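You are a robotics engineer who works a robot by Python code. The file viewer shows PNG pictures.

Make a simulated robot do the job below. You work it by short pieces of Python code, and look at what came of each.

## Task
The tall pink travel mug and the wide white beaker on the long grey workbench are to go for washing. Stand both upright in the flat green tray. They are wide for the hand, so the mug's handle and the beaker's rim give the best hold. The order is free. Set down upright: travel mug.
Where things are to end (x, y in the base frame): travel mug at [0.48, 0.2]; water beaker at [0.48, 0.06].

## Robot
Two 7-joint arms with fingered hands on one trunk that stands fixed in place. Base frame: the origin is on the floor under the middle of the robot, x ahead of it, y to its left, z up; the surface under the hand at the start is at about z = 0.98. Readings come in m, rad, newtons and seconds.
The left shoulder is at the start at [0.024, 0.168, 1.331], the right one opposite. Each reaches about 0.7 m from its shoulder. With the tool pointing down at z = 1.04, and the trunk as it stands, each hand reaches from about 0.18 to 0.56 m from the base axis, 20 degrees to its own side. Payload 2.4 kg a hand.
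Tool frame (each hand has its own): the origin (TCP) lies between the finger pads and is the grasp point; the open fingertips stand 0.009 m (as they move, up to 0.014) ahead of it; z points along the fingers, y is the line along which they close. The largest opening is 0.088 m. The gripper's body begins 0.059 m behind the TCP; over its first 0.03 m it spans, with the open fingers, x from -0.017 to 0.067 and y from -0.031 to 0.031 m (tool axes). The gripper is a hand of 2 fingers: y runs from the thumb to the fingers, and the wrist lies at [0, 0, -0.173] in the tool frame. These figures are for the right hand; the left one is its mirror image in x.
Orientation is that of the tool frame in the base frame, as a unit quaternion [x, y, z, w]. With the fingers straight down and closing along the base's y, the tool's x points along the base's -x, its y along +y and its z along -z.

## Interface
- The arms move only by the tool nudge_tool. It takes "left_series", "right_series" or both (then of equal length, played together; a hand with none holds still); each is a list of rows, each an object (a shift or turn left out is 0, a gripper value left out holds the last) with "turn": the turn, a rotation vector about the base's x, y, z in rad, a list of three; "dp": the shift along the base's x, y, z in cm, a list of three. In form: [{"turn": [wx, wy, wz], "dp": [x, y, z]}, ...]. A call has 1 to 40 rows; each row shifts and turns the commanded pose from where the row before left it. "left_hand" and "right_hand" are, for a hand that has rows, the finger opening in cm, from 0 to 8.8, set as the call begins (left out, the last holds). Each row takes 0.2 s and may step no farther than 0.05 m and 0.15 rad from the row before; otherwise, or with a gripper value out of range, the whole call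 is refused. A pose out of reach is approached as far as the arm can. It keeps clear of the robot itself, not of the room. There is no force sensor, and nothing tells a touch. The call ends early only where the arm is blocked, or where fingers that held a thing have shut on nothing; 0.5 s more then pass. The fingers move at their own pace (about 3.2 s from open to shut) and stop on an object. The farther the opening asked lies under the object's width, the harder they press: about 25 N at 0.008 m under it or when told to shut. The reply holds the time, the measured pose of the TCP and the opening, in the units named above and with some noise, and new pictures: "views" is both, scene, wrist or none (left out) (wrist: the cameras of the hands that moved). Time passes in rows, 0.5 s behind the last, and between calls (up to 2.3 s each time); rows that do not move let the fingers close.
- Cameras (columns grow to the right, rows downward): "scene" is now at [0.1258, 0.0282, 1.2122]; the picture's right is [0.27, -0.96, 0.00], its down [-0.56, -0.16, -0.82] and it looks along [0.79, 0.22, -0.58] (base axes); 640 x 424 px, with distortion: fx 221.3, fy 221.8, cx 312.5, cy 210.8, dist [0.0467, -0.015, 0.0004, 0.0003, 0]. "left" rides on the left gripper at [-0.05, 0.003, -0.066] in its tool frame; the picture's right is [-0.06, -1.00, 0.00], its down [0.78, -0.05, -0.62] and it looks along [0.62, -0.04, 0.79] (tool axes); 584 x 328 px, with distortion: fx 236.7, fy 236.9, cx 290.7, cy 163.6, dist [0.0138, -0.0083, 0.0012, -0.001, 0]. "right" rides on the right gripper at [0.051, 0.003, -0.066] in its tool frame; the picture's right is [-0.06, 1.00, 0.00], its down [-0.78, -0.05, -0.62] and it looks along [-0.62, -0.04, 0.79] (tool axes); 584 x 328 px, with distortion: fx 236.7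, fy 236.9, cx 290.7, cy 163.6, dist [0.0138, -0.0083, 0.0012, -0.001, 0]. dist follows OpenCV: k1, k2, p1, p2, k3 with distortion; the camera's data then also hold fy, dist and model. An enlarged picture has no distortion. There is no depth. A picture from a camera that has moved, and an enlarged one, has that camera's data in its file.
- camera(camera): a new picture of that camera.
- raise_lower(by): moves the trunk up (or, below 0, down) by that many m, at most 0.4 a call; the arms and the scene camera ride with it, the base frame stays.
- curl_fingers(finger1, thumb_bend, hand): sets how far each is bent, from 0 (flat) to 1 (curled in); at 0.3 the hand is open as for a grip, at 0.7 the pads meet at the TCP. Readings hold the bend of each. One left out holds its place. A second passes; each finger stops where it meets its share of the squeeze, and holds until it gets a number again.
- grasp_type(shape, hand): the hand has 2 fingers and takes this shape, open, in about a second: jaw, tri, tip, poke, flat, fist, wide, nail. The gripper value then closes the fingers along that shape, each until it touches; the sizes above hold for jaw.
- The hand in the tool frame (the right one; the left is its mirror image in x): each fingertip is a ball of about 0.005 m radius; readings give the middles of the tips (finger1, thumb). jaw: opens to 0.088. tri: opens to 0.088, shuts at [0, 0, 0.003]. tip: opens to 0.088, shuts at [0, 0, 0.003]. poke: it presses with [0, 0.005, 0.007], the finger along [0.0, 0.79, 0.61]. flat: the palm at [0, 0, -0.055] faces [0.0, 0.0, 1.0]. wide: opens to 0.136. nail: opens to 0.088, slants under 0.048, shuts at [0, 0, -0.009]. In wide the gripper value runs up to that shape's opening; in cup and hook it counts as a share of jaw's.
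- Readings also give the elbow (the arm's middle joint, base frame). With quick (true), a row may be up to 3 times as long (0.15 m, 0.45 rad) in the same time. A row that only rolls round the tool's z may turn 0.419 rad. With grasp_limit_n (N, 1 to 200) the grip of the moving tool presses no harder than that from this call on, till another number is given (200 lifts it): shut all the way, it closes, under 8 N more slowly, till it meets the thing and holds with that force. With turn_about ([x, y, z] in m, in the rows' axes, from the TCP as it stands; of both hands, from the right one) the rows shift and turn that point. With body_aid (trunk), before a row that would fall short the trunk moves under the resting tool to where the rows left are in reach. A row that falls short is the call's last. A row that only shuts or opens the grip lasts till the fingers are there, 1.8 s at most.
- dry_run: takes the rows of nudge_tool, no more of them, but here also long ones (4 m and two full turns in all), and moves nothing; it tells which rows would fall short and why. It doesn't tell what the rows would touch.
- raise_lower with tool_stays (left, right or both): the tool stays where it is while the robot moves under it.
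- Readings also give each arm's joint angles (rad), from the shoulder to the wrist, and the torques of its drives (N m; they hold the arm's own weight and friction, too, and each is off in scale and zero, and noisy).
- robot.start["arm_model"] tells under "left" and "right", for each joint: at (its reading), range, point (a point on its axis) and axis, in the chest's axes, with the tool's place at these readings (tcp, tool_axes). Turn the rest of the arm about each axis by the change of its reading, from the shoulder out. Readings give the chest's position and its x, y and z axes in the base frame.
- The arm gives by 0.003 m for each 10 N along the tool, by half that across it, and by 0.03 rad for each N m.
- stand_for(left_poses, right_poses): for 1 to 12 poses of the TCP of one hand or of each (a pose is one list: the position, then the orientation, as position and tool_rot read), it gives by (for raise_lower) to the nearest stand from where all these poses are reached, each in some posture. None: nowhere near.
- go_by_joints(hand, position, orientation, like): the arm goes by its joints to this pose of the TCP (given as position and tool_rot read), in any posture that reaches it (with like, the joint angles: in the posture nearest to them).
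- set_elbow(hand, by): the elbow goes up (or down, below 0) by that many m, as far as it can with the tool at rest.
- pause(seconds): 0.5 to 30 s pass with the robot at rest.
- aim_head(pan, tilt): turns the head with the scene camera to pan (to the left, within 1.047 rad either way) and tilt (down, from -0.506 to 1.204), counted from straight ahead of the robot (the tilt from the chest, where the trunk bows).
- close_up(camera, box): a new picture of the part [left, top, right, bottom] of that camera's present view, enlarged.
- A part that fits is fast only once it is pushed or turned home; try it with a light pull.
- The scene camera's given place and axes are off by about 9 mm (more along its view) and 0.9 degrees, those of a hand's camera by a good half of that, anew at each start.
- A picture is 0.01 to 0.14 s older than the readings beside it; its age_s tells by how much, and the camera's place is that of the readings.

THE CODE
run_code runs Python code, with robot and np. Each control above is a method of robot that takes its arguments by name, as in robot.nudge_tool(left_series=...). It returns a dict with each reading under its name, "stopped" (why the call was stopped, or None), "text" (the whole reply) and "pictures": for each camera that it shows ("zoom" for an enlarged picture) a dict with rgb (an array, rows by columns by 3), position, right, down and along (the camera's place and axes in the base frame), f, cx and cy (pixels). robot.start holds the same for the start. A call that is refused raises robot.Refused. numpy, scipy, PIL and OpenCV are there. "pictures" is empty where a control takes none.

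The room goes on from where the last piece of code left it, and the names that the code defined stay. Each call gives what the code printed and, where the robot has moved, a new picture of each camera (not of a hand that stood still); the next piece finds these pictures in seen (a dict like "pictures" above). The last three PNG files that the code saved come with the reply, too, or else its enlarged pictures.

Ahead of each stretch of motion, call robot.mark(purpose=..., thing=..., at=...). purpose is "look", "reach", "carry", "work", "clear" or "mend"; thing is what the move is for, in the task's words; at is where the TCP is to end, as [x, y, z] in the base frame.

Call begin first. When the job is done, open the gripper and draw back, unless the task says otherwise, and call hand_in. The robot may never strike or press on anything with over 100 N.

Request:
begin()

```text
The code runs in /workdir/runs/start0.
time: 0.0
left_position: [0.3524, 0.357, 1.2965]
left_tool_rot: [0.001, 1.0, 0.0, -0.001]
left_gripper_width: 0.0881
left_shape: jaw
left_bend: [0.3, 0.3]
left_fingertips: [[-0.0006, 0.0486, 0.0028], [-0.0008, -0.0502, 0.0033]]
left_joint angles: [1.784, 1.265, -1.33, 1.634, -1.478, 1.991, -1.175]
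left_joint torques: [6.06, -1.35, 2.79, 0.06, -0.06, -0.03, -0.03]
left_elbow: [0.1261, 0.4164, 1.3569]
right_position: [0.4079, -0.0672, 1.2735]
right_tool_rot: [0.0, 1.0, 0.0, 0.0]
right_gripper_width: 0.0878
right_shape: jaw
right_bend: [0.3, 0.3]
right_fingertips: [[-0.0003, 0.0491, 0.0041], [-0.0006, -0.049, 0.0033]]
right_joint angles: [1.562, 0.443, -1.129, 1.576, 1.545, -1.998, -0.45]
right_joint torques: [12.24, 0.27, 3.2, 0.74, -0.02, -0.03, 0.09]
right_elbow: [0.2798, -0.2589, 1.3343]
trunk travel left (down, up): [-0.56, 0.29]
chest position: [0.0084, 0.0016, 1.3404]
chest axes: [[0.9998, 0.0, -0.0203], [0.0, 1.0, -0.0011], [0.0203, 0.0011, 0.9998]]
head pan, tilt: [0.276, 0.613]
at 0 s; pictures: scene, right, left
```

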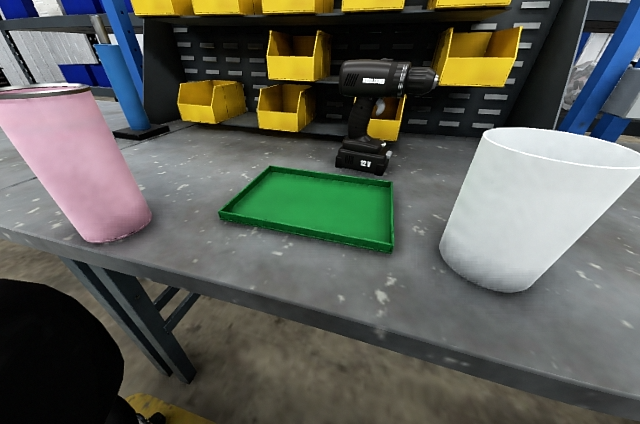

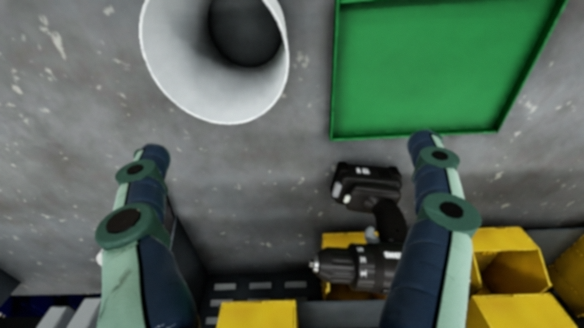

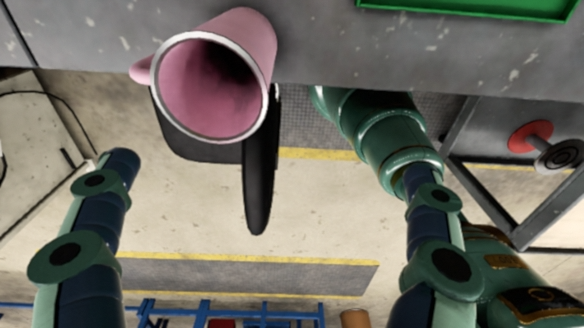

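```python
import cv2, numpy as np
from PIL import Image
S=robot.start
print(S.keys())
for k,p in S['pictures'].items():
    print(k,{a:(b if a!='rgb' else b.shape) for a,b in p.items()})
    Image.fromarray(p['rgb']).resize((p['rgb'].shape[1]*2,p['rgb'].shape[0]*2),Image.LANCZOS).save(f'{k}0.png')
print(S['arm_model'])
```

```text
dict_keys(['stopped', 'text', 'time', 'left_position', 'left_tool_rot', 'left_gripper_width', 'left_shape', 'left_bend', 'left_fingertips', 'left_joint angles', 'left_joint torques', 'left_elbow', 'right_position', 'right_tool_rot', 'right_gripper_width', 'right_shape', 'right_bend', 'right_fingertips', 'right_joint angles', 'right_joint torques', 'right_elbow', 'trunk travel left (down, up)', 'chest position', 'chest axes', 'head pan, tilt', 'pictures', 'arm_model'])
scene {'position': array([0.1258, 0.0282, 1.2122]), 'right': array([ 2.722e-01, -9.622e-01,  2.000e-04]), 'down': array([-0.5554, -0.1573, -0.8166]), 'along': array([ 0.7858,  0.2222, -0.5772]), 'f': 221.3, 'cx': 312.5, 'cy': 210.8, 'fy': 221.8, 'dist': array([ 0.0467, -0.015 ,  0.0004,  0.0003,  0.    ]), 'model': 'radial', 'age_s': 0.042, 'rgb': (424, 640, 3)}
right {'position': array([ 0.3559, -0.0646,  1.3382]), 'right': array([6.040e-02, 9.982e-01, 2.000e-04]), 'down': array([ 0.7852, -0.0476,  0.6175]), 'along': array([ 0.6163, -0.0371, -0.7866]), 'f': 236.7, 'cx': 290.7, 'cy': 163.6, 'fy': 236.9, 'dist': array([ 0.0138, -0.0083,  0.0012, -0.001 ,  0.    ]), 'model': 'radial', 'age_s': 0.018, 'rgb': (328, 584, 3)}
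left {'position': array([0.4035, 0.3588, 1.3623]), 'right': array([ 0.0622, -0.9981,  0.0019]), 'down': array([-0.7825, -0.0476,  0.6208]), 'along': array([-0.6195, -0.04  , -0.7839]), 'f': 236.7, 'cx': 290.7, 'cy': 163.6, 'fy': 236.9, 'dist': array([ 0.0138, -0.0083,  0.0012, -0.001 ,  0.    ]), 'model': 'radial', 'age_s': 0.047, 'rgb': (328, 584, 3)}
{'left': {'at': [1.78303, 1.26519, -1.32959, 1.6338, -1.47864, 1.9909, -1.17548], 'range': [[-1.15192, 2.96706], [-0.40143, 2.56563], [-2.56563, 2.56563], [0.03491, 2.51327], [-2.86234, 2.86234], [-2.00713, 2.00713], [-3.00197, 3.00197]], 'point': [[0.0158, 0.1022, -0.0085], [0.0158, 0.1663, -0.0085], [0.0397, 0.2437, -0.0032], [0.1187, 0.4161, 0.0211], [0.1948, 0.4136, 0.0576], [0.3363, 0.3539, 0.13], [0.3375, 0.3539, 0.075]], 'axis': [[0.0, -1.0, -0.0011], [-0.2139, -0.0011, 0.9769], [-0.2939, -0.9536, -0.0654], [0.4302, -0.0709, -0.8999], [-0.8333, 0.3521, -0.4261], [0.3852, 0.9228, 0.0093], [-0.0221, -0.0008, 0.9998]], 'slides': [False, False, False, False, False, False, False], 'tcp': [0.3401, 0.354, -0.0431], 'tool_axes': [[-0.9998, 0.0002, -0.0221], [0.0002, 1.0, 0.0008], [0.0221, 0.0008, -0.9998]]}, 'right': {'at': [1.56137, 0.44366, -1.12975, 1.57638, 1.54514, -1.99927, -0.44995], 'range': [[-1.15192, 2.96706], [-0.40143, 2.56563], [-2.56563, 2.56563], [0.03491, 2.51327], [-2.86234, 2.86234], [-2.00713, 2.00713], [-3.00197, 3.00197]], 'point': [[0.0158, -0.1052, -0.0088], [0.0158, -0.1693, -0.0088], [0.0891, -0.2041, -0.0093], [0.2708, -0.263, 0.0012], [0.3265, -0.2092, 0.0351], [0.3919, -0.0703, 0.1073], [0.3931, -0.0702, 0.0523]], 'axis': [[0.0, -1.0, -0.0011], [-0.0061, 0.0011, -1.0], [0.9032, -0.4292, -0.006], [-0.1777, -0.3866, 0.905], [0.3856, 0.8187, 0.4254], [0.9005, -0.4344, 0.0197], [0.0226, 0.0015, -0.9997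]], 'slides': [False, False, False, False, False, False, False], 'tcp': [0.3958, -0.07, -0.0657], 'tool_axes': [[-0.9997, -0.0005, -0.0226], [-0.0005, 1.0, 0.0015], [0.0226, 0.0015, -0.9997]]}}
at 0 s; pictures: scene0.png, right0.png, left0.png
```

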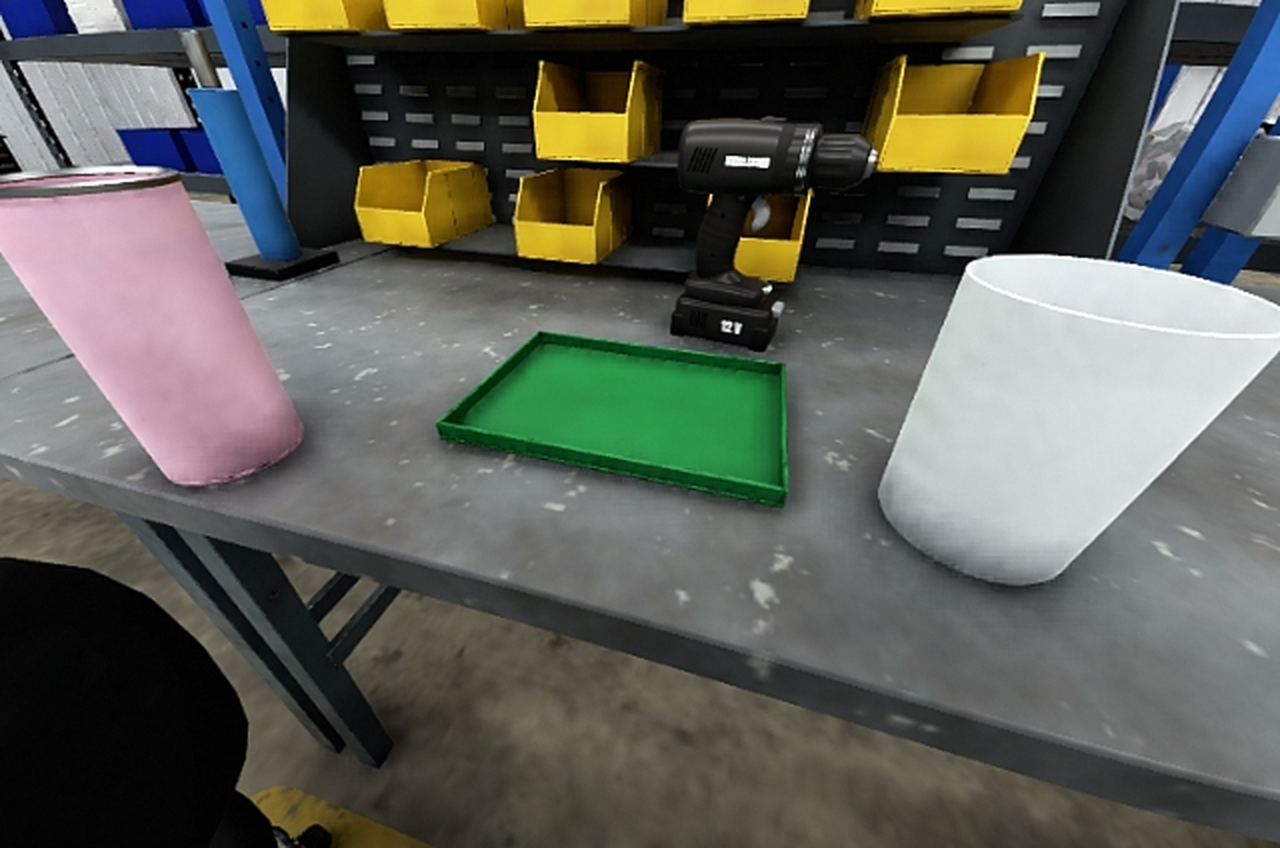

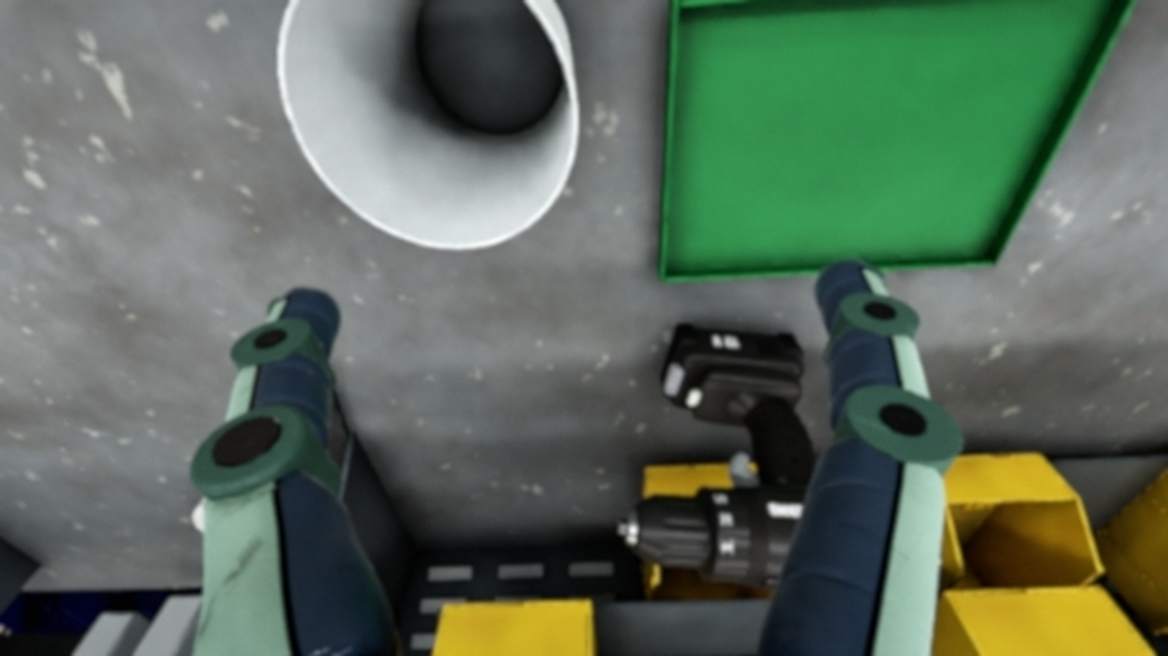

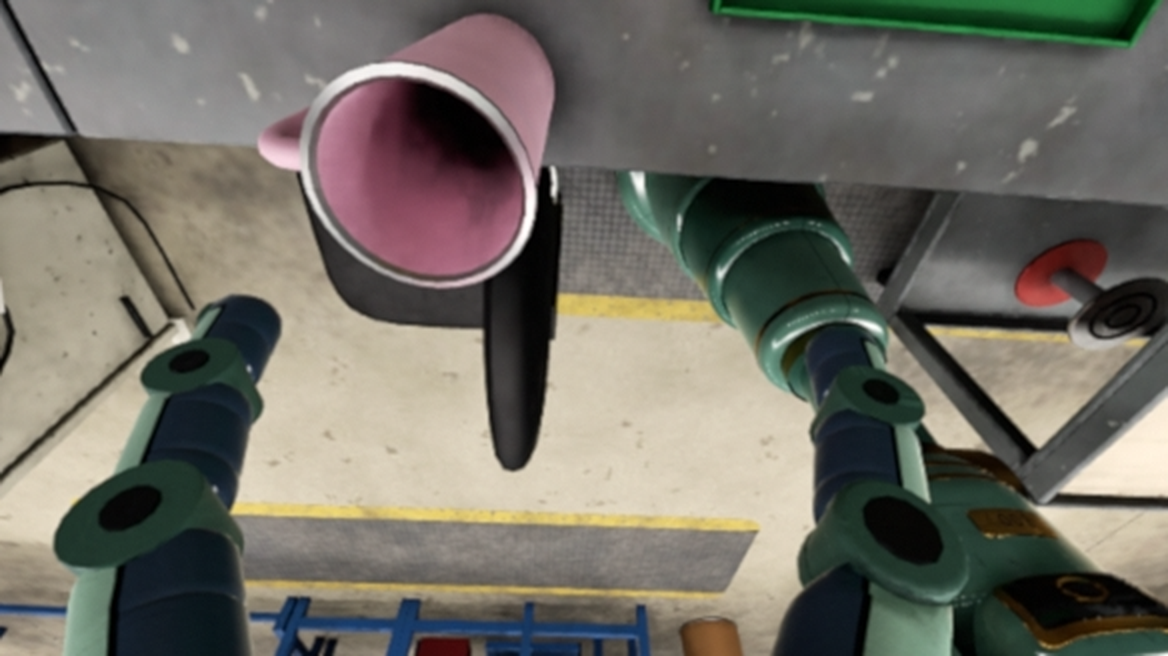

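```python
def ray(p,u,v):
    if 'dist' in p and p.get('dist') is not None:
        K=np.array([[p['f'],0,p['cx']],[0,p.get('fy',p['f']),p['cy']],[0,0,1]])
        xy=cv2.undistortPoints(np.array([[[u,v]]],float),K,np.array(p['dist'],float))[0,0]
    else:
        xy=np.array([(u-p['cx'])/p['f'],(v-p['cy'])/p.get('fy',p['f'])])
    d=np.array(p['right'])*xy[0]+np.array(p['down'])*xy[1]+np.array(p['along'])
    return np.array(p['position']),d/np.linalg.norm(d)
def onz(p,u,v,z):
    o,d=ray(p,u,v); return o+d*(z-o[2])/d[2]
def proj(p,P):
    P=np.atleast_2d(P)-np.array(p['position'])
    c=np.stack([P@np.array(p['right']),P@np.array(p['down']),P@np.array(p['along'])],1)
    x=c[:,0]/c[:,2];y=c[:,1]/c[:,2]
    if p.get('dist') is not None:
        k1,k2,p1,p2,k3=p['dist'];r2=x*x+y*y;f=1+k1*r2+k2*r2*r2+k3*r2**3
        x,y=x*f+2*p1*x*y+p2*(r2+2*x*x),y*f+p1*(r2+2*y*y)+2*p2*x*y
    return np.stack([p['f']*x+p['cx'],p.get('fy',p['f'])*y+p['cy']],1)
def tri(rays):
    A=np.zeros((3,3));b=np.zeros(3)
    for o,d in rays:
        M=np.eye(3)-np.outer(d,d);A+=M;b+=M@o
    X=np.linalg.solve(A,b)
    return X,[np.linalg.norm(np.cross(X-o,d)) for o,d in rays]
def zoom(cam,box,name):
    r=robot.close_up(camera=cam,box=box);p=r['pictures']['zoom']
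    Image.fromarray(p['rgb']).save(name+'.png')
    print(name,{a:(b if a!='rgb' else b.shape) for a,b in p.items()})
    return p
P0=S['pictures']
zL=zoom('left',[115,0,300,155],'zL')
zR=zoom('right',[125,0,305,135],'zR')
zS=zoom('scene',[0,70,180,255],'zS')
```

```text
zL {'position': array([0.4035, 0.3588, 1.3623]), 'right': array([ 0.0622, -0.9981,  0.0019]), 'down': array([-0.7825, -0.0476,  0.6208]), 'along': array([-0.6195, -0.04  , -0.7839]), 'f': 501.4, 'cx': 466.9, 'cy': 345.4, 'age_s': 0.047, 'rgb': (327, 584, 3)}
zR {'position': array([ 0.3559, -0.0646,  1.3382]), 'right': array([6.040e-02, 9.982e-01, 2.000e-04]), 'down': array([ 0.7852, -0.0476,  0.6175]), 'along': array([ 0.6163, -0.0371, -0.7866]), 'f': 575.6, 'cx': 474.6, 'cy': 396.6, 'age_s': 0.018, 'rgb': (327, 584, 3)}
zS {'position': array([0.1258, 0.0282, 1.2122]), 'right': array([ 2.722e-01, -9.622e-01,  2.000e-04]), 'down': array([-0.5554, -0.1573, -0.8166]), 'along': array([ 0.7858,  0.2222, -0.5772]), 'f': 517.8, 'cx': 772.5, 'cy': 320.7, 'age_s': 0.042, 'rgb': (422, 640, 3)}
at 0 s; pictures: zL.png, zR.png, zS.png
```

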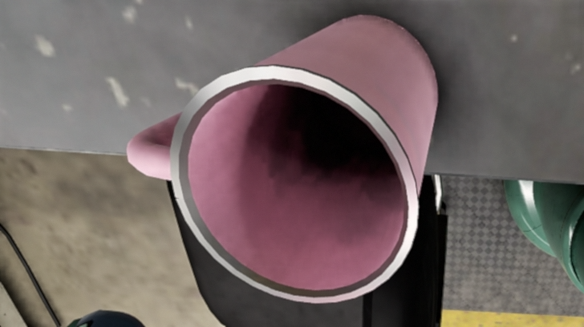

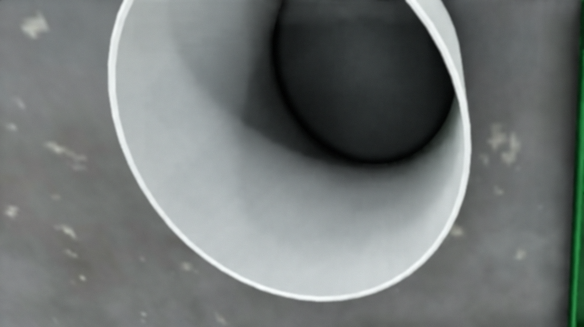

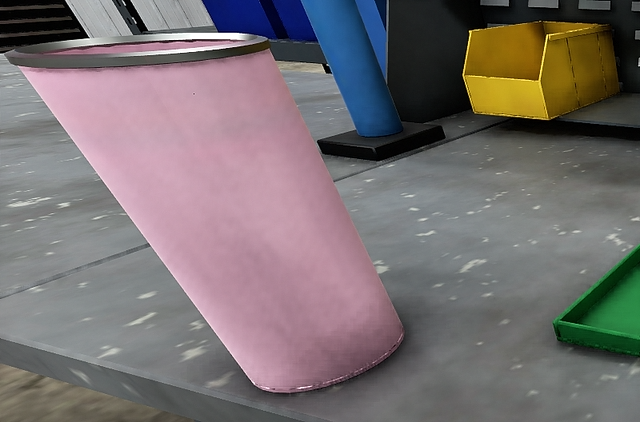

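```python
zSb=zoom('scene',[420,115,640,300],'zSb')
zSt=zoom('scene',[205,150,410,265],'zSt')
zLh=zoom('left',[120,40,190,95],'zLh')
```

```text
zSb {'position': array([0.1258, 0.0282, 1.2122]), 'right': array([ 2.722e-01, -9.622e-01,  2.000e-04]), 'down': array([-0.5554, -0.1573, -0.8166]), 'along': array([ 0.7858,  0.2222, -0.5772]), 'f': 514.7, 'cx': -128.1, 'cy': 218.8, 'age_s': 0.042, 'rgb': (422, 640, 3)}
zSt {'position': array([0.1258, 0.0282, 1.2122]), 'right': array([ 2.722e-01, -9.622e-01,  2.000e-04]), 'down': array([-0.5554, -0.1573, -0.8166]), 'along': array([ 0.7858,  0.2222, -0.5772]), 'f': 697.2, 'cx': 335.3, 'cy': 221.5, 'age_s': 0.042, 'rgb': (422, 640, 3)}
zLh {'position': array([0.4035, 0.3588, 1.3623]), 'right': array([ 0.0622, -0.9981,  0.0019]), 'down': array([-0.7825, -0.0476,  0.6208]), 'along': array([-0.6195, -0.04  , -0.7839]), 'f': 1412.8, 'cx': 1096.9, 'cy': 734.7, 'age_s': 0.047, 'rgb': (327, 584, 3)}
at 0 s; pictures: zSb.png, zSt.png, zLh.png
```

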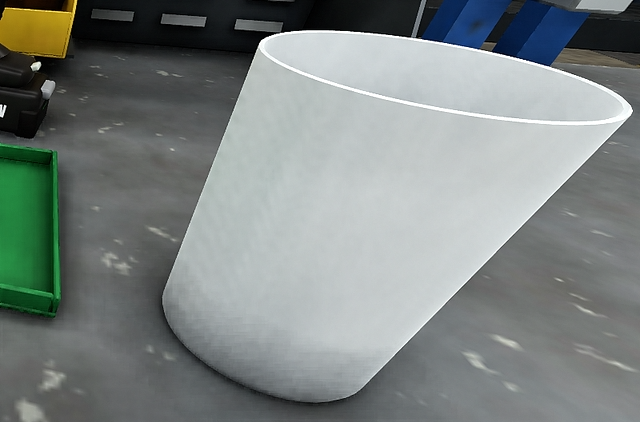

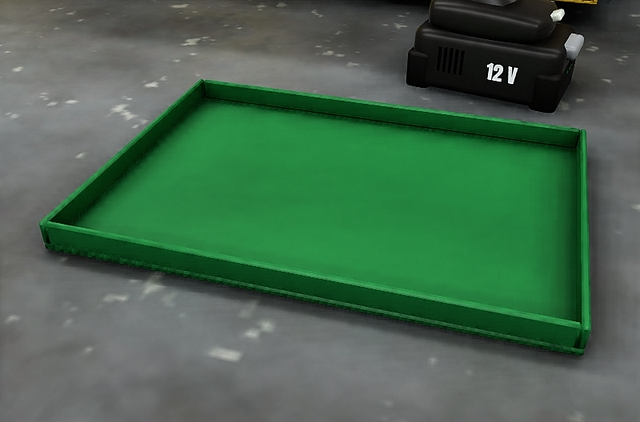

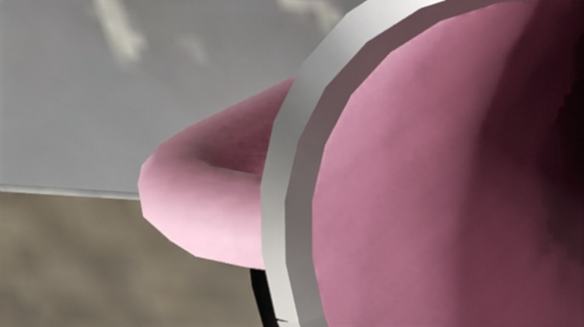

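```python
from scipy.optimize import least_squares
def fitc(obs,x0,z=None):
    def res(x):
        zz=x[3] if z is None else z
        out=[]
        for p,pts in obs:
            t=np.linspace(0,2*np.pi,1440)
            c=proj(p,np.stack([x[0]+x[2]*np.cos(t),x[1]+x[2]*np.sin(t),zz+0*t],1))
            a=c[:-1];b=c[1:]-a
            for q in pts:
                s=np.clip(((np.array(q)-a)*b).sum(1)/(b*b).sum(1),0,1)
                out.append(np.linalg.norm(a+b*s[:,None]-q,axis=1).min())
        return np.array(out)
    r=least_squares(res,x0,x_scale=0.01,diff_step=1e-4)
    return r.x.round(4),np.sqrt((r.fun**2).mean()).round(2)
mL=[(171,160),(180,118),(205,90),(235,72),(270,65),(310,71),(350,91),(385,122),(408,163),(419,205),(412,245),(385,283),(350,299),(310,302),(270,294),(230,272),(200,240),(180,203)]
mS=[(5,52),(270,41),(140,54),(140,35),(60,56),(220,48),(60,41),(220,33)]
print('mug rim',fitc([(zL,mL),(zS,mS)],[0.33,0.39,0.048,1.18]))
for z in (1.16,1.17,1.18,1.19): print(z,fitc([(zL,mL)],[0.33,0.39,0.048],z),fitc([(zS,mS)],[0.33,0.39,0.048],z))
mb=[(255,386),(275,393),(310,391),(350,378),(385,360),(404,338)]
print('mug base',fitc([(zS,mb)],[0.33,0.39,0.04],0.98))
bR=[(124,0),(110,50),(108,90),(118,145),(145,198),(185,245),(240,281),(290,298),(330,301),(380,291),(420,268),(452,228),(468,180),(470,130),(462,85),(445,45),(418,0)]
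bS=[(258,46),(275,34),(320,30),(400,36),(480,49),(560,70),(610,91),(632,110),(615,121),(570,125),(500,120),(420,108),(340,87),(280,65)]
print('beaker rim',fitc([(zR,bR),(zSb,bS)],[0.41,-0.12,0.055,1.14]))
for z in (1.12,1.13,1.14,1.15): print(z,fitc([(zR,bR)],[0.41,-0.12,0.055],z),fitc([(zSb,bS)],[0.41,-0.12,0.055],z))
bb=[(162,300),(170,328),(200,358),(250,387),(300,401),(330,402),(355,394)]
print('beaker base',fitc([(zSb,bb)],[0.41,-0.12,0.05],0.98))
print('tray')
print(tri([ray(zSt,585,129),ray(P0['right'],331,140)]))
print(tri([ray(zSt,202,80),ray(P0['right'],499,132)]))
print(tri([ray(zSt,40,222),ray(P0['left'],356.5,6.5)]))
print(tri([ray(zSt,590,329),ray(P0['left'],566,23)]))
for q in [(45,248),(585,354)]: print(onz(zSt,*q,0.98))
```

```text
mug rim (array([0.3226, 0.4184, 0.0468, 1.1748]), np.float64(2.99))
1.16 (array([0.3158, 0.4235, 0.0504]), np.float64(0.99)) (array([0.2788, 0.4609, 0.1697]), np.float64(7.12))
1.17 (array([0.3202, 0.4203, 0.0479]), np.float64(0.99)) (array([0.2499, 0.3784, 0.1367]), np.float64(7.12))
1.18 (array([0.3245, 0.4171, 0.0454]), np.float64(0.99)) (array([0.3037, 0.3657, 0.0447]), np.float64(1.32))
1.19 (array([0.3288, 0.4139, 0.0429]), np.float64(0.99)) (array([0.2485, 0.2609, 0.0308]), np.float64(1.32))
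mug base (array([0.3208, 0.4123, 0.0456]), np.float64(0.36))
beaker rim (array([ 0.4012, -0.1286,  0.0593,  1.1388]), np.float64(11.31))
1.12 (array([ 0.4088, -0.1321,  0.063 ]), np.float64(0.94)) (array([-0.0498,  0.3167,  0.6706]), np.float64(12.76))
1.13 (array([ 0.4064, -0.129 ,  0.0601]), np.float64(0.94)) (array([ 0.4285, -0.1559,  0.0644]), np.float64(0.98))
1.14 (array([ 0.404 , -0.1259,  0.0572]), np.float64(0.94)) (array([ 0.3917, -0.1335,  0.0566]), np.float64(0.98))
1.15 (array([ 0.4016, -0.1228,  0.0544]), np.float64(0.94)) (array([ 0.3548, -0.1111,  0.0488]), np.float64(0.98))
beaker base (array([ 0.3964, -0.1365,  0.0523]), np.float64(0.35))
tray
(array([ 0.57576068, -0.0142253 ,  0.99421485]), [np.float64(0.005633491458512738), np.float64(0.005633491458512798)])
(array([0.57741967, 0.2645266 , 0.99490383]), [np.float64(0.0034293601808087484), np.float64(0.003429360180808636)])
(array([0.37890635, 0.26884982, 0.99239421]), [np.float64(0.0020831262196350617), np.float64(0.002083126219635041)])
(array([ 0.3780444 , -0.02051004,  0.99089723]), [np.float64(0.0004740387569894101), np.float64(0.0004740387569893126)])
[0.37442464 0.26365986 0.98      ]
[ 0.37240033 -0.02009145  0.98      ]
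at 0 s; pictures: none, as the robot has not moved
```

```python
mc=np.array([0.3224,0.4187])
for z in (1.10,1.12,1.13,1.14,1.15,1.16):
    out=[]
    for q in [(138,190),(262,175),(262,268),(262,222),(195,162),(195,257),(293,79)]:
        P=onz(zLh,*q,z)[:2]-mc
        out.append((round(np.hypot(*P),4),round(np.degrees(np.arctan2(P[1],P[0])),1)))
    print(z,[(float(a),float(b)) for a,b in out])
print(proj(zLh,[[mc[0],mc[1],1.175],[0.4035,0.3588,0]]))
```

```text
1.1 [(0.1086, 95.9), (0.0851, 94.7), (0.0931, 105.1), (0.0887, 100.1), (0.0962, 93.2), (0.1043, 102.7), (0.0752, 82.5)]
1.12 [(0.0953, 92.4), (0.0738, 90.2), (0.0802, 101.7), (0.0765, 96.1), (0.0842, 89.2), (0.0907, 99.5), (0.0661, 76.7)]
1.13 [(0.0888, 90.3), (0.0683, 87.4), (0.0738, 99.5), (0.0706, 93.7), (0.0784, 86.7), (0.084, 97.5), (0.0618, 73.1)]
1.14 [(0.0824, 87.9), (0.0631, 84.1), (0.0676, 97.0), (0.0649, 90.7), (0.0727, 83.9), (0.0774, 95.2), (0.0579, 69.1)]
1.15 [(0.0763, 85.1), (0.058, 80.3), (0.0615, 93.9), (0.0593, 87.2), (0.0673, 80.5), (0.071, 92.5), (0.0542, 64.4)]
1.16 [(0.0703, 81.8), (0.0533, 75.7), (0.0557, 90.2), (0.0541, 83.0), (0.0621, 76.6), (0.0648, 89.2), (0.051, 59.2)]
[[ 623.81479534  330.70645532]
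 [1093.47568567 -384.14964919]]
at 0 s; pictures: none, as the robot has not moved
```

```python
robot.mark(purpose="look",thing="water beaker",at=list(S['right_position']))
r=robot.aim_head(pan=-0.1,tilt=0.3)
print(r['text'])
P1=r['pictures']['scene']
print({a:b for a,b in P1.items() if a!='rgb'})
c=proj(P1,[r['right_position']])[0];print(c)
zH=zoom('scene',[int(c[0]-70),max(0,int(c[1]-85)),int(c[0]+70),int(c[1]+15)],'zH')
c=proj(P1,[[0.403,-0.129,1.06]])[0];print(c)
zB=zoom('scene',[int(c[0]-90),int(c[1]-85),int(c[0]+90),int(c[1]+85)],'zB')
```

```text
time: 1.2
left_position: [0.3523, 0.357, 1.2962]
left_tool_rot: [0.001, 1.0, -0.001, -0.002]
left_gripper_width: 0.0881
left_shape: jaw
left_bend: [0.3, 0.3]
left_fingertips: [[-0.0006, 0.0486, 0.0028], [-0.0008, -0.0502, 0.0033]]
left_joint angles: [1.782, 1.265, -1.33, 1.634, -1.478, 1.991, -1.176]
left_joint torques: [6.08, -1.31, 2.82, 0.11, -0.05, -0.04, -0.02]
left_elbow: [0.1261, 0.4164, 1.3569]
right_position: [0.4078, -0.0673, 1.2735]
right_tool_rot: [0.0, 1.0, -0.001, 0.0]
right_gripper_width: 0.0878
right_shape: jaw
right_bend: [0.3, 0.3]
right_fingertips: [[-0.0003, 0.0491, 0.0041], [-0.0006, -0.049, 0.0033]]
right_joint angles: [1.562, 0.443, -1.131, 1.576, 1.546, -2.0, -0.45]
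right_joint torques: [12.3, 0.18, 3.26, 0.8, -0.02, -0.03, 0.08]
right_elbow: [0.2798, -0.2589, 1.3343]
trunk travel left (down, up): [-0.56, 0.29]
chest position: [0.0085, 0.0016, 1.3404]
chest axes: [[0.9998, 0.0, -0.0203], [0.0, 1.0, -0.0011], [0.0203, 0.0011, 0.9998]]
head pan, tilt: [-0.099, 0.3]
{'position': array([ 0.1362, -0.009 ,  1.2442]), 'right': array([-0.0987, -0.9951,  0.0014]), 'down': array([-0.2981,  0.0282, -0.9541]), 'along': array([ 0.9494, -0.0946, -0.2994]), 'f': 221.3, 'cx': 312.5, 'cy': 210.8, 'fy': 221.8, 'dist': array([ 0.0467, -0.015 ,  0.0004,  0.0003,  0.    ]), 'model': 'radial', 'age_s': 0.022}
[339.9088647  113.66889741]
zH {'position': array([ 0.1362, -0.009 ,  1.2442]), 'right': array([-0.0987, -0.9951,  0.0014]), 'down': array([-0.2981,  0.0282, -0.9541]), 'along': array([ 0.9494, -0.0946, -0.2994]), 'f': 967.0, 'cx': 206.3, 'cy': 778.7, 'age_s': 0.022, 'rgb': (422, 640, 3)}
[377.24671965 275.70176296]
zB {'position': array([ 0.1362, -0.009 ,  1.2442]), 'right': array([-0.0987, -0.9951,  0.0014]), 'down': array([-0.2981,  0.0282, -0.9541]), 'along': array([ 0.9494, -0.0946, -0.2994]), 'f': 560.3, 'cx': 160.3, 'cy': 52.4, 'age_s': 0.022, 'rgb': (422, 640, 3)}
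at 1 s; pictures: scene, zH.png, zB.png
```

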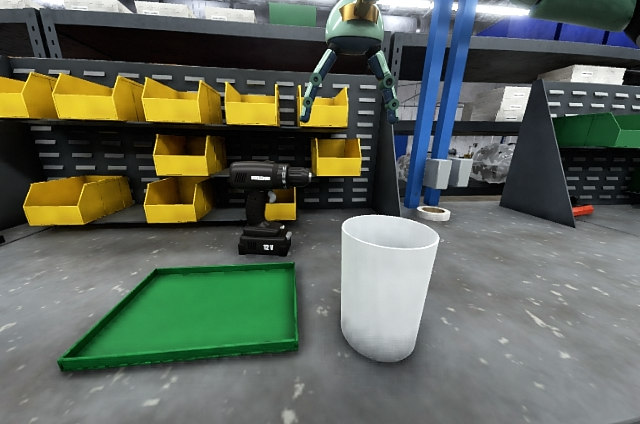

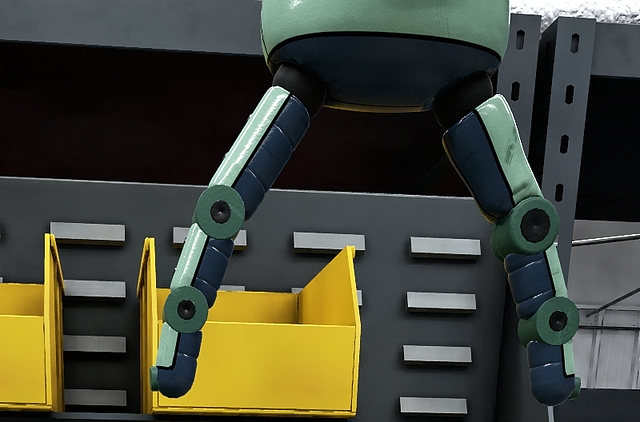

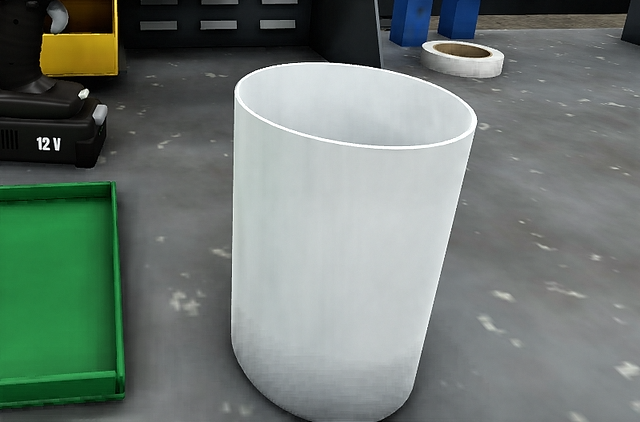

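```python
from scipy.spatial.transform import Rotation as Rot
def tips(r,h):
    R=Rot.from_quat(r[h+'_tool_rot']);return np.array(r[h+'_position'])+R.apply(r[h+'_fingertips'])
T=tips(r,'right');print(T,proj(zH,T))
def onx(p,u,v,x):
    o,d=ray(p,u,v); return o+d*(x-o[0])/d[0]
for q,x in [((298,90),.408),((220,211),.401),((186,310),.402),((174,380),.408),((464,100),.408),((535,225),.400),((558,320),.402),((552,386),.408),((380,110),.408)]:
    print(q,(onx(zH,*q,x)-r['right_position']).round(4))
bS2=[(234,92),(245,74),(275,64),(320,62),(370,67),(420,80),(460,99),(477,120),(465,138),(430,147),(390,149),(340,144),(290,132),(250,112)]
for z in (1.13,1.135,1.14,1.145): print(z,fitc([(zR,bR)],[0.404,-0.126,0.058],z),fitc([(zB,bS2)],[0.40,-0.135,0.058],z),fitc([(zSb,bS)],[0.40,-0.135,0.058],z))
print(proj(P0['right'],tips(S,'right')),proj(P0['left'],tips(S,'left')))
zRf=zoom('right',[90,100,490,325],'zRf')
zLf=zoom('left',[40,100,490,325],'zLf')
print(proj(zRf,tips(r,'right')),proj(zLf,tips(r,'left')))
```

```text
[[ 0.4081     -0.0182083   1.26930181]
 [ 0.4084     -0.1163065   1.27029801]] [[138.48163154 373.96819605]
 [502.7852204  374.23603281]]
(298, 90) [0.0002 0.009  0.0604]
(220, 211) [-0.0068  0.0288  0.0322]
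(186, 310) [-0.0058  0.0371  0.0102]
(174, 380) [ 0.0002  0.0399 -0.0056]
(464, 100) [ 0.0002 -0.0328  0.0597]
(535, 225) [-0.0078 -0.0507  0.0308]
(558, 320) [-0.0058 -0.0601  0.0094]
(552, 386) [ 0.0002 -0.063  -0.006 ]
(380, 110) [ 0.0002 -0.0117  0.0568]
1.13 (array([ 0.4064, -0.129 ,  0.0601]), np.float64(0.94)) (array([ 0.4079, -0.1387,  0.0613]), np.float64(1.34)) (array([ 0.4285, -0.1559,  0.0644]), np.float64(0.98))
1.135 (array([ 0.4052, -0.1274,  0.0587]), np.float64(0.94)) (array([ 0.396 , -0.1331,  0.0586]), np.float64(1.34)) (array([ 0.4101, -0.1447,  0.0605]), np.float64(0.98))
1.14 (array([ 0.404 , -0.1259,  0.0572]), np.float64(0.94)) (array([ 0.3841, -0.1274,  0.0559]), np.float64(1.34)) (array([ 0.3917, -0.1335,  0.0566]), np.float64(0.98))
1.145 (array([ 0.4028, -0.1244,  0.0558]), np.float64(0.94)) (array([ 0.3722, -0.1217,  0.0532]), np.float64(1.34)) (array([ 0.3733, -0.1223,  0.0527]), np.float64(0.98))
[[429.58957303 153.50680509]
 [159.73315202 168.47646347]] [[147.61119733 148.32289823]
 [422.53796102 161.02918233]]
zRf {'position': array([ 0.356 , -0.0646,  1.3382]), 'right': array([ 6.020e-02,  9.982e-01, -7.000e-04]), 'down': array([ 0.7859, -0.0469,  0.6166]), 'along': array([ 0.6154, -0.0377, -0.7873]), 'f': 346.3, 'cx': 292.1, 'cy': 92.9, 'age_s': 0.032, 'rgb': (327, 584, 3)}
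zLf {'position': array([0.4035, 0.3589, 1.3618]), 'right': array([ 0.0622, -0.9981,  0.003 ]), 'down': array([-0.7817, -0.0468,  0.6219]), 'along': array([-0.6206, -0.0409, -0.7831]), 'f': 308.6, 'cx': 324.6, 'cy': 109.2, 'age_s': 0.028, 'rgb': (327, 584, 3)}
[[494.79627321  77.69351037]
 [100.84140534  99.76561392]] [[139.05794224  89.51993995]
 [496.49587581 106.15026134]]
at 1 s; pictures: zRf.png, zLf.png
```

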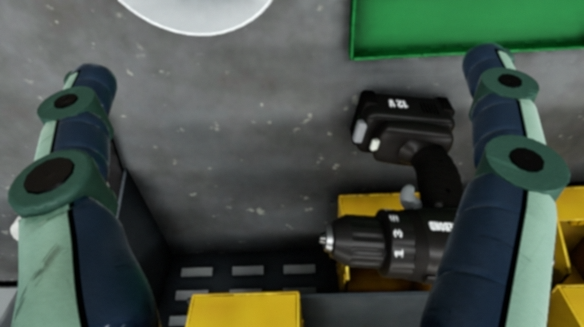

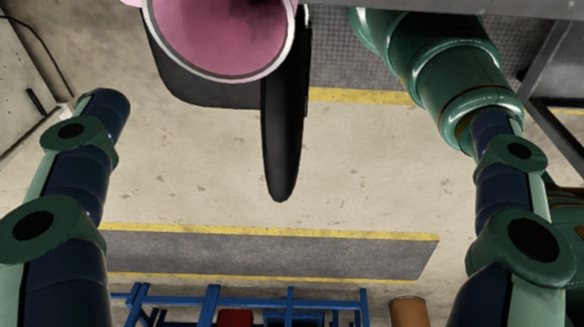

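```python
zRt1=zoom('right',[125,130,195,190],'zRt1')
zRt2=zoom('right',[390,115,460,175],'zRt2')
zLt1=zoom('left',[85,135,155,195],'zLt1')
zLt2=zoom('left',[390,145,460,205],'zLt2')
zRc1=zoom('right',[310,115,370,155],'zRc1')
zRc2=zoom('right',[470,105,530,145],'zRc2')
zLc1=zoom('left',[335,0,395,35],'zLc1')
zLc2=zoom('left',[524,0,584,35],'zLc2')
zT2=zoom('scene',[45,250,310,385],'zT2')
def grid(ps,name):
    Image.fromarray(np.vstack([np.hstack([ps[i]['rgb'],ps[i+1]['rgb']]) for i in range(0,len(ps),2)])).save(name)
grid([zRt1,zRt2,zLt1,zLt2],'g1.png');grid([zRc1,zRc2,zLc1,zLc2],'g2.png')
```

```text
zRt1 {'position': array([ 0.356 , -0.0646,  1.3382]), 'right': array([ 6.020e-02,  9.982e-01, -7.000e-04]), 'down': array([ 0.7859, -0.0469,  0.6166]), 'along': array([ 0.6154, -0.0377, -0.7873]), 'f': 1296.4, 'cx': 1003.8, 'cy': 183.5, 'age_s': 0.032, 'rgb': (327, 584, 3)}
zRt2 {'position': array([ 0.356 , -0.0646,  1.3382]), 'right': array([ 6.020e-02,  9.982e-01, -7.000e-04]), 'down': array([ 0.7859, -0.0469,  0.6166]), 'along': array([ 0.6154, -0.0377, -0.7873]), 'f': 1292.9, 'cx': -440.3, 'cy': 265.4, 'age_s': 0.032, 'rgb': (327, 584, 3)}
zLt1 {'position': array([0.4035, 0.3589, 1.3618]), 'right': array([ 0.0622, -0.9981,  0.003 ]), 'down': array([-0.7817, -0.0468,  0.6219]), 'along': array([-0.6206, -0.0409, -0.7831]), 'f': 1296.4, 'cx': 1220.4, 'cy': 156.6, 'age_s': 0.028, 'rgb': (327, 584, 3)}
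zLt2 {'position': array([0.4035, 0.3589, 1.3618]), 'right': array([ 0.0622, -0.9981,  0.003 ]), 'down': array([-0.7817, -0.0468,  0.6219]), 'along': array([-0.6206, -0.0409, -0.7831]), 'f': 1292.9, 'cx': -440.2, 'cy': 102.0, 'age_s': 0.028, 'rgb': (327, 584, 3)}
zRc1 {'position': array([ 0.356 , -0.0646,  1.3382]), 'right': array([ 6.020e-02,  9.982e-01, -7.000e-04]), 'down': array([ 0.7859, -0.0469,  0.6166]), 'along': array([ 0.6154, -0.0377, -0.7873]), 'f': 1936.7, 'cx': -111.5, 'cy': 397.6, 'age_s': 0.032, 'rgb': (327, 584, 3)}
zRc2 {'position': array([ 0.356 , -0.0646,  1.3382]), 'right': array([ 6.020e-02,  9.982e-01, -7.000e-04]), 'down': array([ 0.7859, -0.0469,  0.6166]), 'along': array([ 0.6154, -0.0377, -0.7873]), 'f': 1936.7, 'cx': -1417.3, 'cy': 480.1, 'age_s': 0.032, 'rgb': (327, 584, 3)}
zLc1 {'position': array([0.4035, 0.3589, 1.3618]), 'right': array([ 0.0622, -0.9981,  0.003 ]), 'down': array([-0.7817, -0.0468,  0.6219]), 'along': array([-0.6206, -0.0409, -0.7831]), 'f': 2218.6, 'cx': -403.8, 'cy': 1529.6, 'age_s': 0.028, 'rgb': (327, 584, 3)}
zLc2 {'position': array([0.4035, 0.3589, 1.3618]), 'right': array([ 0.0622, -0.9981,  0.003 ]), 'down': array([-0.7817, -0.0468,  0.6219]), 'along': array([-0.6206, -0.0409, -0.7831]), 'f': 2086.4, 'cx': -2046.0, 'cy': 1462.2, 'age_s': 0.028, 'rgb': (327, 584, 3)}
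zT2 {'position': array([ 0.1362, -0.009 ,  1.2442]), 'right': array([-0.0987, -0.9951,  0.0014]), 'down': array([-0.2981,  0.0282, -0.9541]), 'along': array([ 0.9494, -0.0946, -0.2994]), 'f': 552.4, 'cx': 646.1, 'cy': -47.9, 'age_s': 0.022, 'rgb': (422, 640, 3)}
at 1 s; pictures: zT2.png, g1.png, g2.png
```

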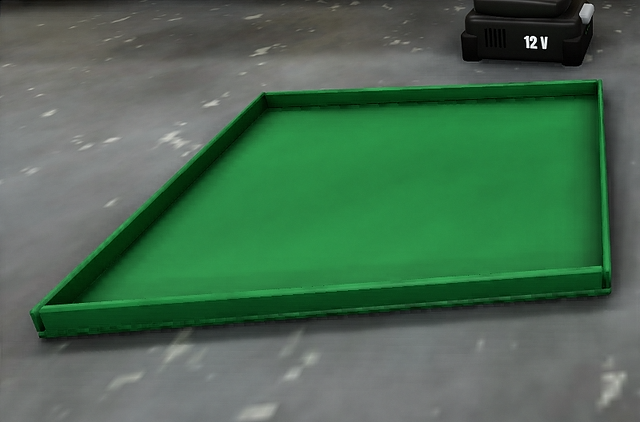

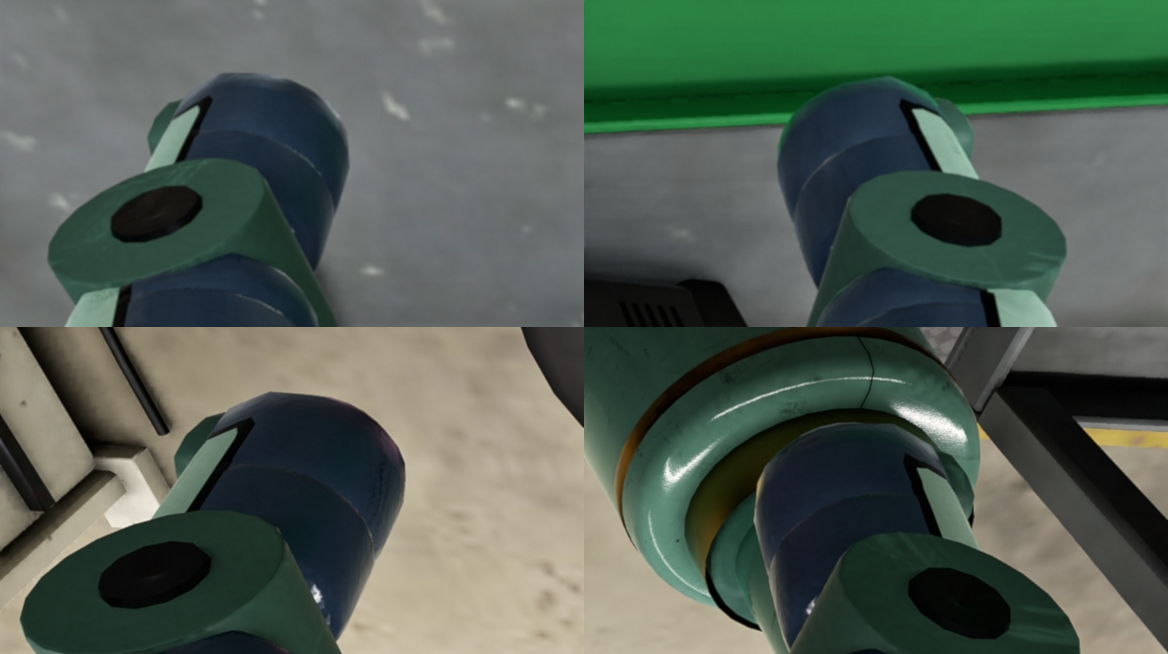

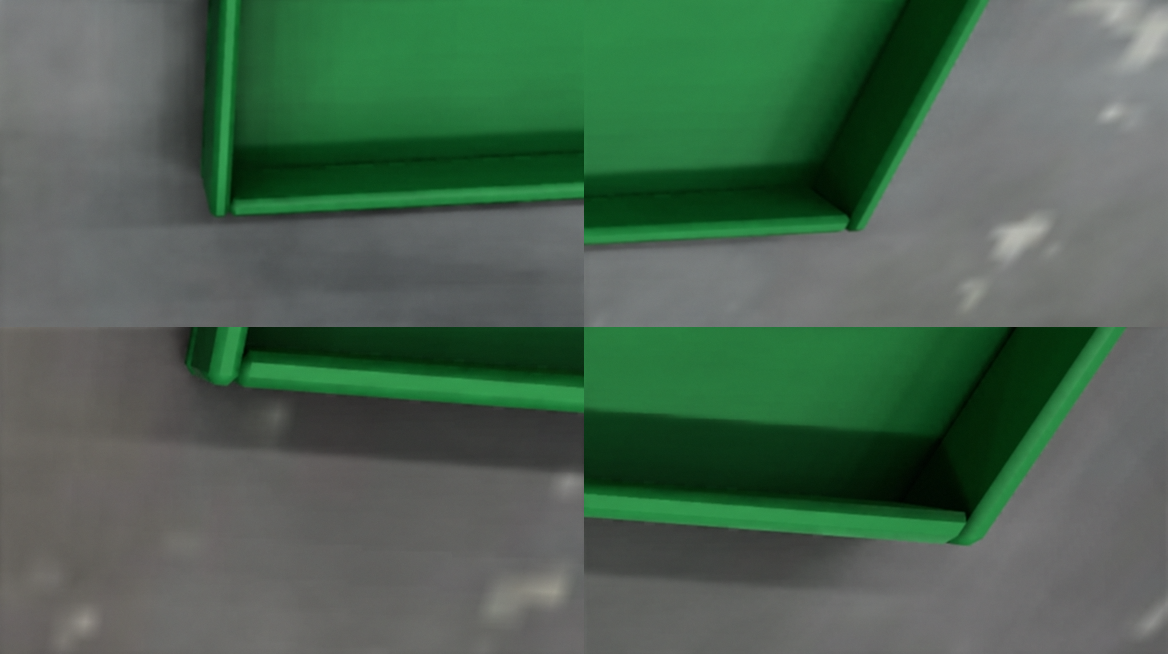

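```python
def corr(p,e):
    A=np.stack([p['right'],p['down'],p['along']],1)
    A2=A@Rot.from_rotvec(e[3:]).as_matrix()
    q=dict(p);q['position']=np.array(p['position'])+A@e[:3];q['right'],q['down'],q['along']=A2.T
    return q
names=dict(tx=.48,ty=.13,ta=.1,tb=.14,tz=.995,tyaw=0,z0=.98,mx=.322,my=.418,mr=.047,mz=1.175,mrb=.045,bx=.403,by=-.128,br=.058,bz=1.137,brb=.052)
def corner(v,sx,sy,z):
    c,s=np.cos(v['tyaw']),np.sin(v['tyaw']);a,b=sx*v['ta'],sy*v['tb']
    return np.array([v['tx']+c*a-s*b,v['ty']+s*a+c*b,v[z]])
TR,TL=tips(r,'right'),tips(r,'left')
PT=[('s',zH,(174,380),lambda v:TR[0],.001),('s',zH,(552,386),lambda v:TR[1],.001),
('r',zRt1,(265,153),lambda v:TR[1],.0007),('r',zRt2,(276,155),lambda v:TR[0],.0007),
('l',zLt1,(308,156),lambda v:TL[0],.0007),('l',zLt2,(256,178),lambda v:TL[1],.0007)]
for cam,p,q,sx,sy,z in [('s',zSt,(42,222),-1,1,'tz'),('s',zSt,(202,80),1,1,'tz'),('s',zSt,(583,129),1,-1,'tz'),('s',zSt,(587,327),-1,-1,'tz'),
 ('s',zSt,(48,249),-1,1,'z0'),('s',zSt,(581,354),-1,-1,'z0'),
 ('s',zT2,(35,309),-1,1,'tz'),('s',zT2,(263,93),1,1,'tz'),('s',zT2,(599,80),1,-1,'tz'),('s',zT2,(606,267),-1,-1,'tz'),('s',zT2,(42,337),-1,1,'z0'),('s',zT2,(607,294),-1,-1,'z0'),
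 ('r',zRc1,(221,208),1,-1,'tz'),('r',zRc2,(275,224),1,1,'tz'),('l',zLc1,(227,45),-1,1,'tz'),('l',zLc2,(390,205),-1,-1,'tz')]:
    PT.append((cam,p,q,(lambda v,sx=sx,sy=sy,z=z:corner(v,sx,sy,z)),.001))
CI=[('l',zL,mL,('mx','my','mr','mz')),('s',zS,mS,('mx','my','mr','mz')),('s',zS,mb,('mx','my','mrb','z0')),
('r',zR,bR,('bx','by','br','bz')),('s',zSb,bS,('bx','by','br','bz')),('s',zB,bS2,('bx','by','br','bz')),('s',zSb,bb,('bx','by','brb','z0'))]
tt=np.linspace(0,2*np.pi,361)
def cdist(p,C,pts):
    c=proj(p,C);a=c[:-1];b=c[1:]-a;out=[]
    for q in pts:
        q=np.array(q,float);s=np.clip(((q-a)*b).sum(1)/(b*b).sum(1),0,1)
        d=a+b*s[:,None]-q;n=np.linalg.norm(d,axis=1);i=n.argmin()
        out.append(n[i]*np.sign(d[i,0]*b[i,1]-d[i,1]*b[i,0])*((C[i]-p['position'])@p['along'])/p['f'])
    return np.array(out)
def bundle():
    ks=list(names)
    def unpack(x): return dict(zip(ks,x[18:])),dict(s=x[:6],r=x[6:12],l=x[12:18])
    def res(x):
        v,E=unpack(x);o=[]
        for cam,p,q,fn,sg in PT:
            pp=corr(p,E[cam]);X=fn(v);o+=list((proj(pp,X)[0]-q)*((X-pp['position'])@pp['along'])/p['f']/sg)
        for cam,p,pts,k in CI:
            C=np.stack([v[k[0]]+v[k[2]]*np.cos(tt),v[k[1]]+v[k[2]]*np.sin(tt),v[k[3]]+0*tt],1)
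            o+=list(cdist(corr(p,E[cam]),C,pts)/.0012)
        o+=list(E['s']/[.007,.007,.012,.012,.012,.012])+list(E['r']/[.004,.004,.006,.007,.007,.007])+list(E['l']/[.004,.004,.006,.007,.007,.007])+[(v['z0']-.98)/.004]
        return np.array(o)
    s=least_squares(res,np.r_[np.zeros(18),[names[k] for k in ks]],x_scale=.01,loss='soft_l1')
    v,E=unpack(s.x);sd=np.sqrt(np.diag(np.linalg.pinv(s.jac.T@s.jac)))
    print('rms',np.sqrt((s.fun**2).mean()));print({k:(round(float(v[k]),4),round(float(d),4)) for k,d in zip(ks,sd[18:])});print({k:e.round(4) for k,e in E.items()})
    return v,E
V,E=bundle()
```

```text
rms 0.4058882395694095
{'tx': (0.48, 0.0016), 'ty': (0.1311, 0.0007), 'ta': (0.0987, 0.0007), 'tb': (0.1375, 0.0005), 'tz': (0.9982, 0.0012), 'tyaw': (0.0017, 0.0032), 'z0': (0.9812, 0.0011), 'mx': (0.3254, 0.001), 'my': (0.4131, 0.0008), 'mr': (0.0456, 0.0004), 'mz': (1.172, 0.0009), 'mrb': (0.0441, 0.0009), 'bx': (0.4068, 0.0011), 'by': (-0.1251, 0.0007), 'br': (0.0584, 0.0004), 'bz': (1.1397, 0.0008), 'brb': (0.0518, 0.0008)}
{'s': array([-0.0094, -0.0024,  0.011 ,  0.0131,  0.0046, -0.012 ]), 'r': array([ 0.002 ,  0.0039, -0.0011,  0.003 ,  0.0014, -0.0028]), 'l': array([ 0.0047, -0.0054,  0.0056,  0.0009, -0.0017, -0.0029])}
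at 1 s; pictures: none, as the robot has not moved
```

```python
from scipy.spatial.transform import Slerp
from scipy.interpolate import PchipInterpolator
DOWN=Rot.from_quat([0,1,0,0])
def Rx(a): return Rot.from_rotvec([np.radians(a),0,0])
def Ry(a): return Rot.from_rotvec([0,np.radians(a),0])
def Rz(a): return Rot.from_rotvec([0,0,np.radians(a)])
last=r
def pose(h): return np.array(last[h+'_position']),Rot.from_quat(last[h+'_tool_rot'])
def torows(Ps,Rs): return [{'dp':((Ps[i+1]-Ps[i])*100).tolist(),'turn':(Rs[i+1]*Rs[i].inv()).as_rotvec().tolist()} for i in range(len(Ps)-1)]
def path(h,wps,n):
    p0,R0=pose(h);Ps=np.array([p0]+[w[0] for w in wps],float);Rs=Rot.concatenate([R0]+[w[1] for w in wps])
    d=[max(np.linalg.norm(Ps[i+1]-Ps[i]),.12*(Rs[i+1]*Rs[i].inv()).magnitude(),1e-5) for i in range(len(wps))]
    s=np.r_[0,np.cumsum(d)];s/=s[-1];u=np.clip((1-np.cos(np.linspace(0,np.pi,n+1)))/2,0,1)
    return torows(PchipInterpolator(s,Ps)(u),Slerp(s,Rs)(u))
def show(h):
    print('stopped',last['stopped'],'t',last['time'])
    for k in ('position','tool_rot','gripper_width','bend','fingertips','joint angles','joint torques','elbow'): print(k,last[h+'_'+k])
def go(h,rows,**kw):
    global last
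    last=robot.nudge_tool(**{h+'_series':rows},**kw);show(h);return last
def dry(h,wps):
    p0,R0=pose(h)
    print(robot.dry_run(**{h+'_series':torows(np.array([p0]+[w[0] for w in wps],float),[R0]+[w[1] for w in wps])})['text'])
for lean in (0,8,15):
    Rb=Rx(-lean)*DOWN
    print(lean,Rb.apply([0,0,1]))
    dry('right',[([.4068,-.178,1.165],Rb),([.4068,-.181,1.10],Rb),([.4068,-.181,1.145],Rb),([.48,.004,1.145],Rb),([.48,.004,1.103],Rb),([.48,.01,1.17],Rb)])
```

```text
0 [ 0.  0. -1.]
every row is in reach
right fingertips at the last pose, as now bent (base frame): [[0.478, 0.058, 1.166], [0.478, -0.04, 1.166]]
8 [ 0.         -0.1391731  -0.99026807]
every row is in reach
right fingertips at the last pose, as now bent (base frame): [[0.478, 0.057, 1.159], [0.478, -0.04, 1.173]]
15 [ 0.         -0.25881905 -0.96592583]
every row is in reach
right fingertips at the last pose, as now bent (base frame): [[0.478, 0.055, 1.153], [0.478, -0.039, 1.179]]
at 1 s; pictures: scene
```

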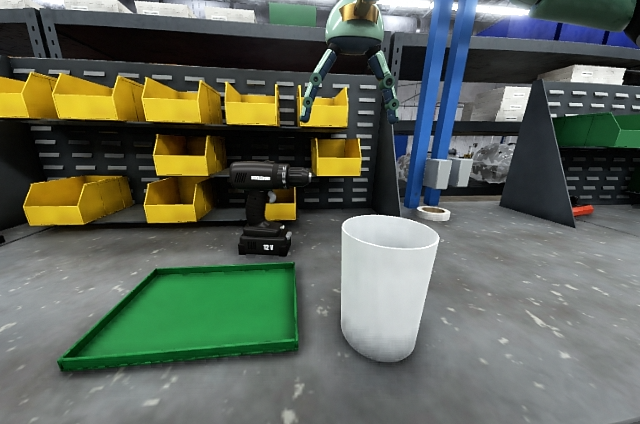

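```python
robot.mark(purpose="reach",thing="water beaker",at=[.4068,-.181,1.102])
Rb=Rx(-4)*DOWN
go('right',path('right',[([.407,-.165,1.22],Rx(-3)*DOWN),([.4068,-.181,1.165],Rb)],11),right_hand=2.4,views='both')
PA=last['pictures']
def zat(cam,X,w,h,name):
    p=corr(robot.camera(camera=cam)['pictures'][cam],E[cam[0]]);c=proj(p,X)[0];H,W=p['rgb'].shape[:2]
    z=robot.close_up(camera=cam,box=[int(max(0,c[0]-w)),int(max(0,c[1]-h)),int(min(W,c[0]+w)),int(min(H,c[1]+h))])['pictures']['zoom']
    Image.fromarray(z['rgb']).save(name+'.png');return z
zH2=zat('scene',[.4068,-.181,1.18],65,48,'zH2')
zR2=zat('right',[.4068,-.16,1.14],190,150,'zR2')
```

```text
stopped None t 4.4
position [0.4043, -0.1824, 1.1658]
tool_rot [-0.001, 0.999, -0.036, -0.001]
gripper_width 0.0236
bend [0.59, 0.59]
fingertips [[0.0004, 0.0171, 0.0037], [0.0001, -0.0173, 0.0032]]
joint angles [1.524, 0.84, -1.48, 1.747, 1.491, -1.674, -0.672]
joint torques [10.44, 0.85, 3.36, 0.71, -0.04, -0.01, 0.1]
elbow [0.2241, -0.3518, 1.3208]
at 4 s; pictures: scene, right, zH2.png, zR2.png
```

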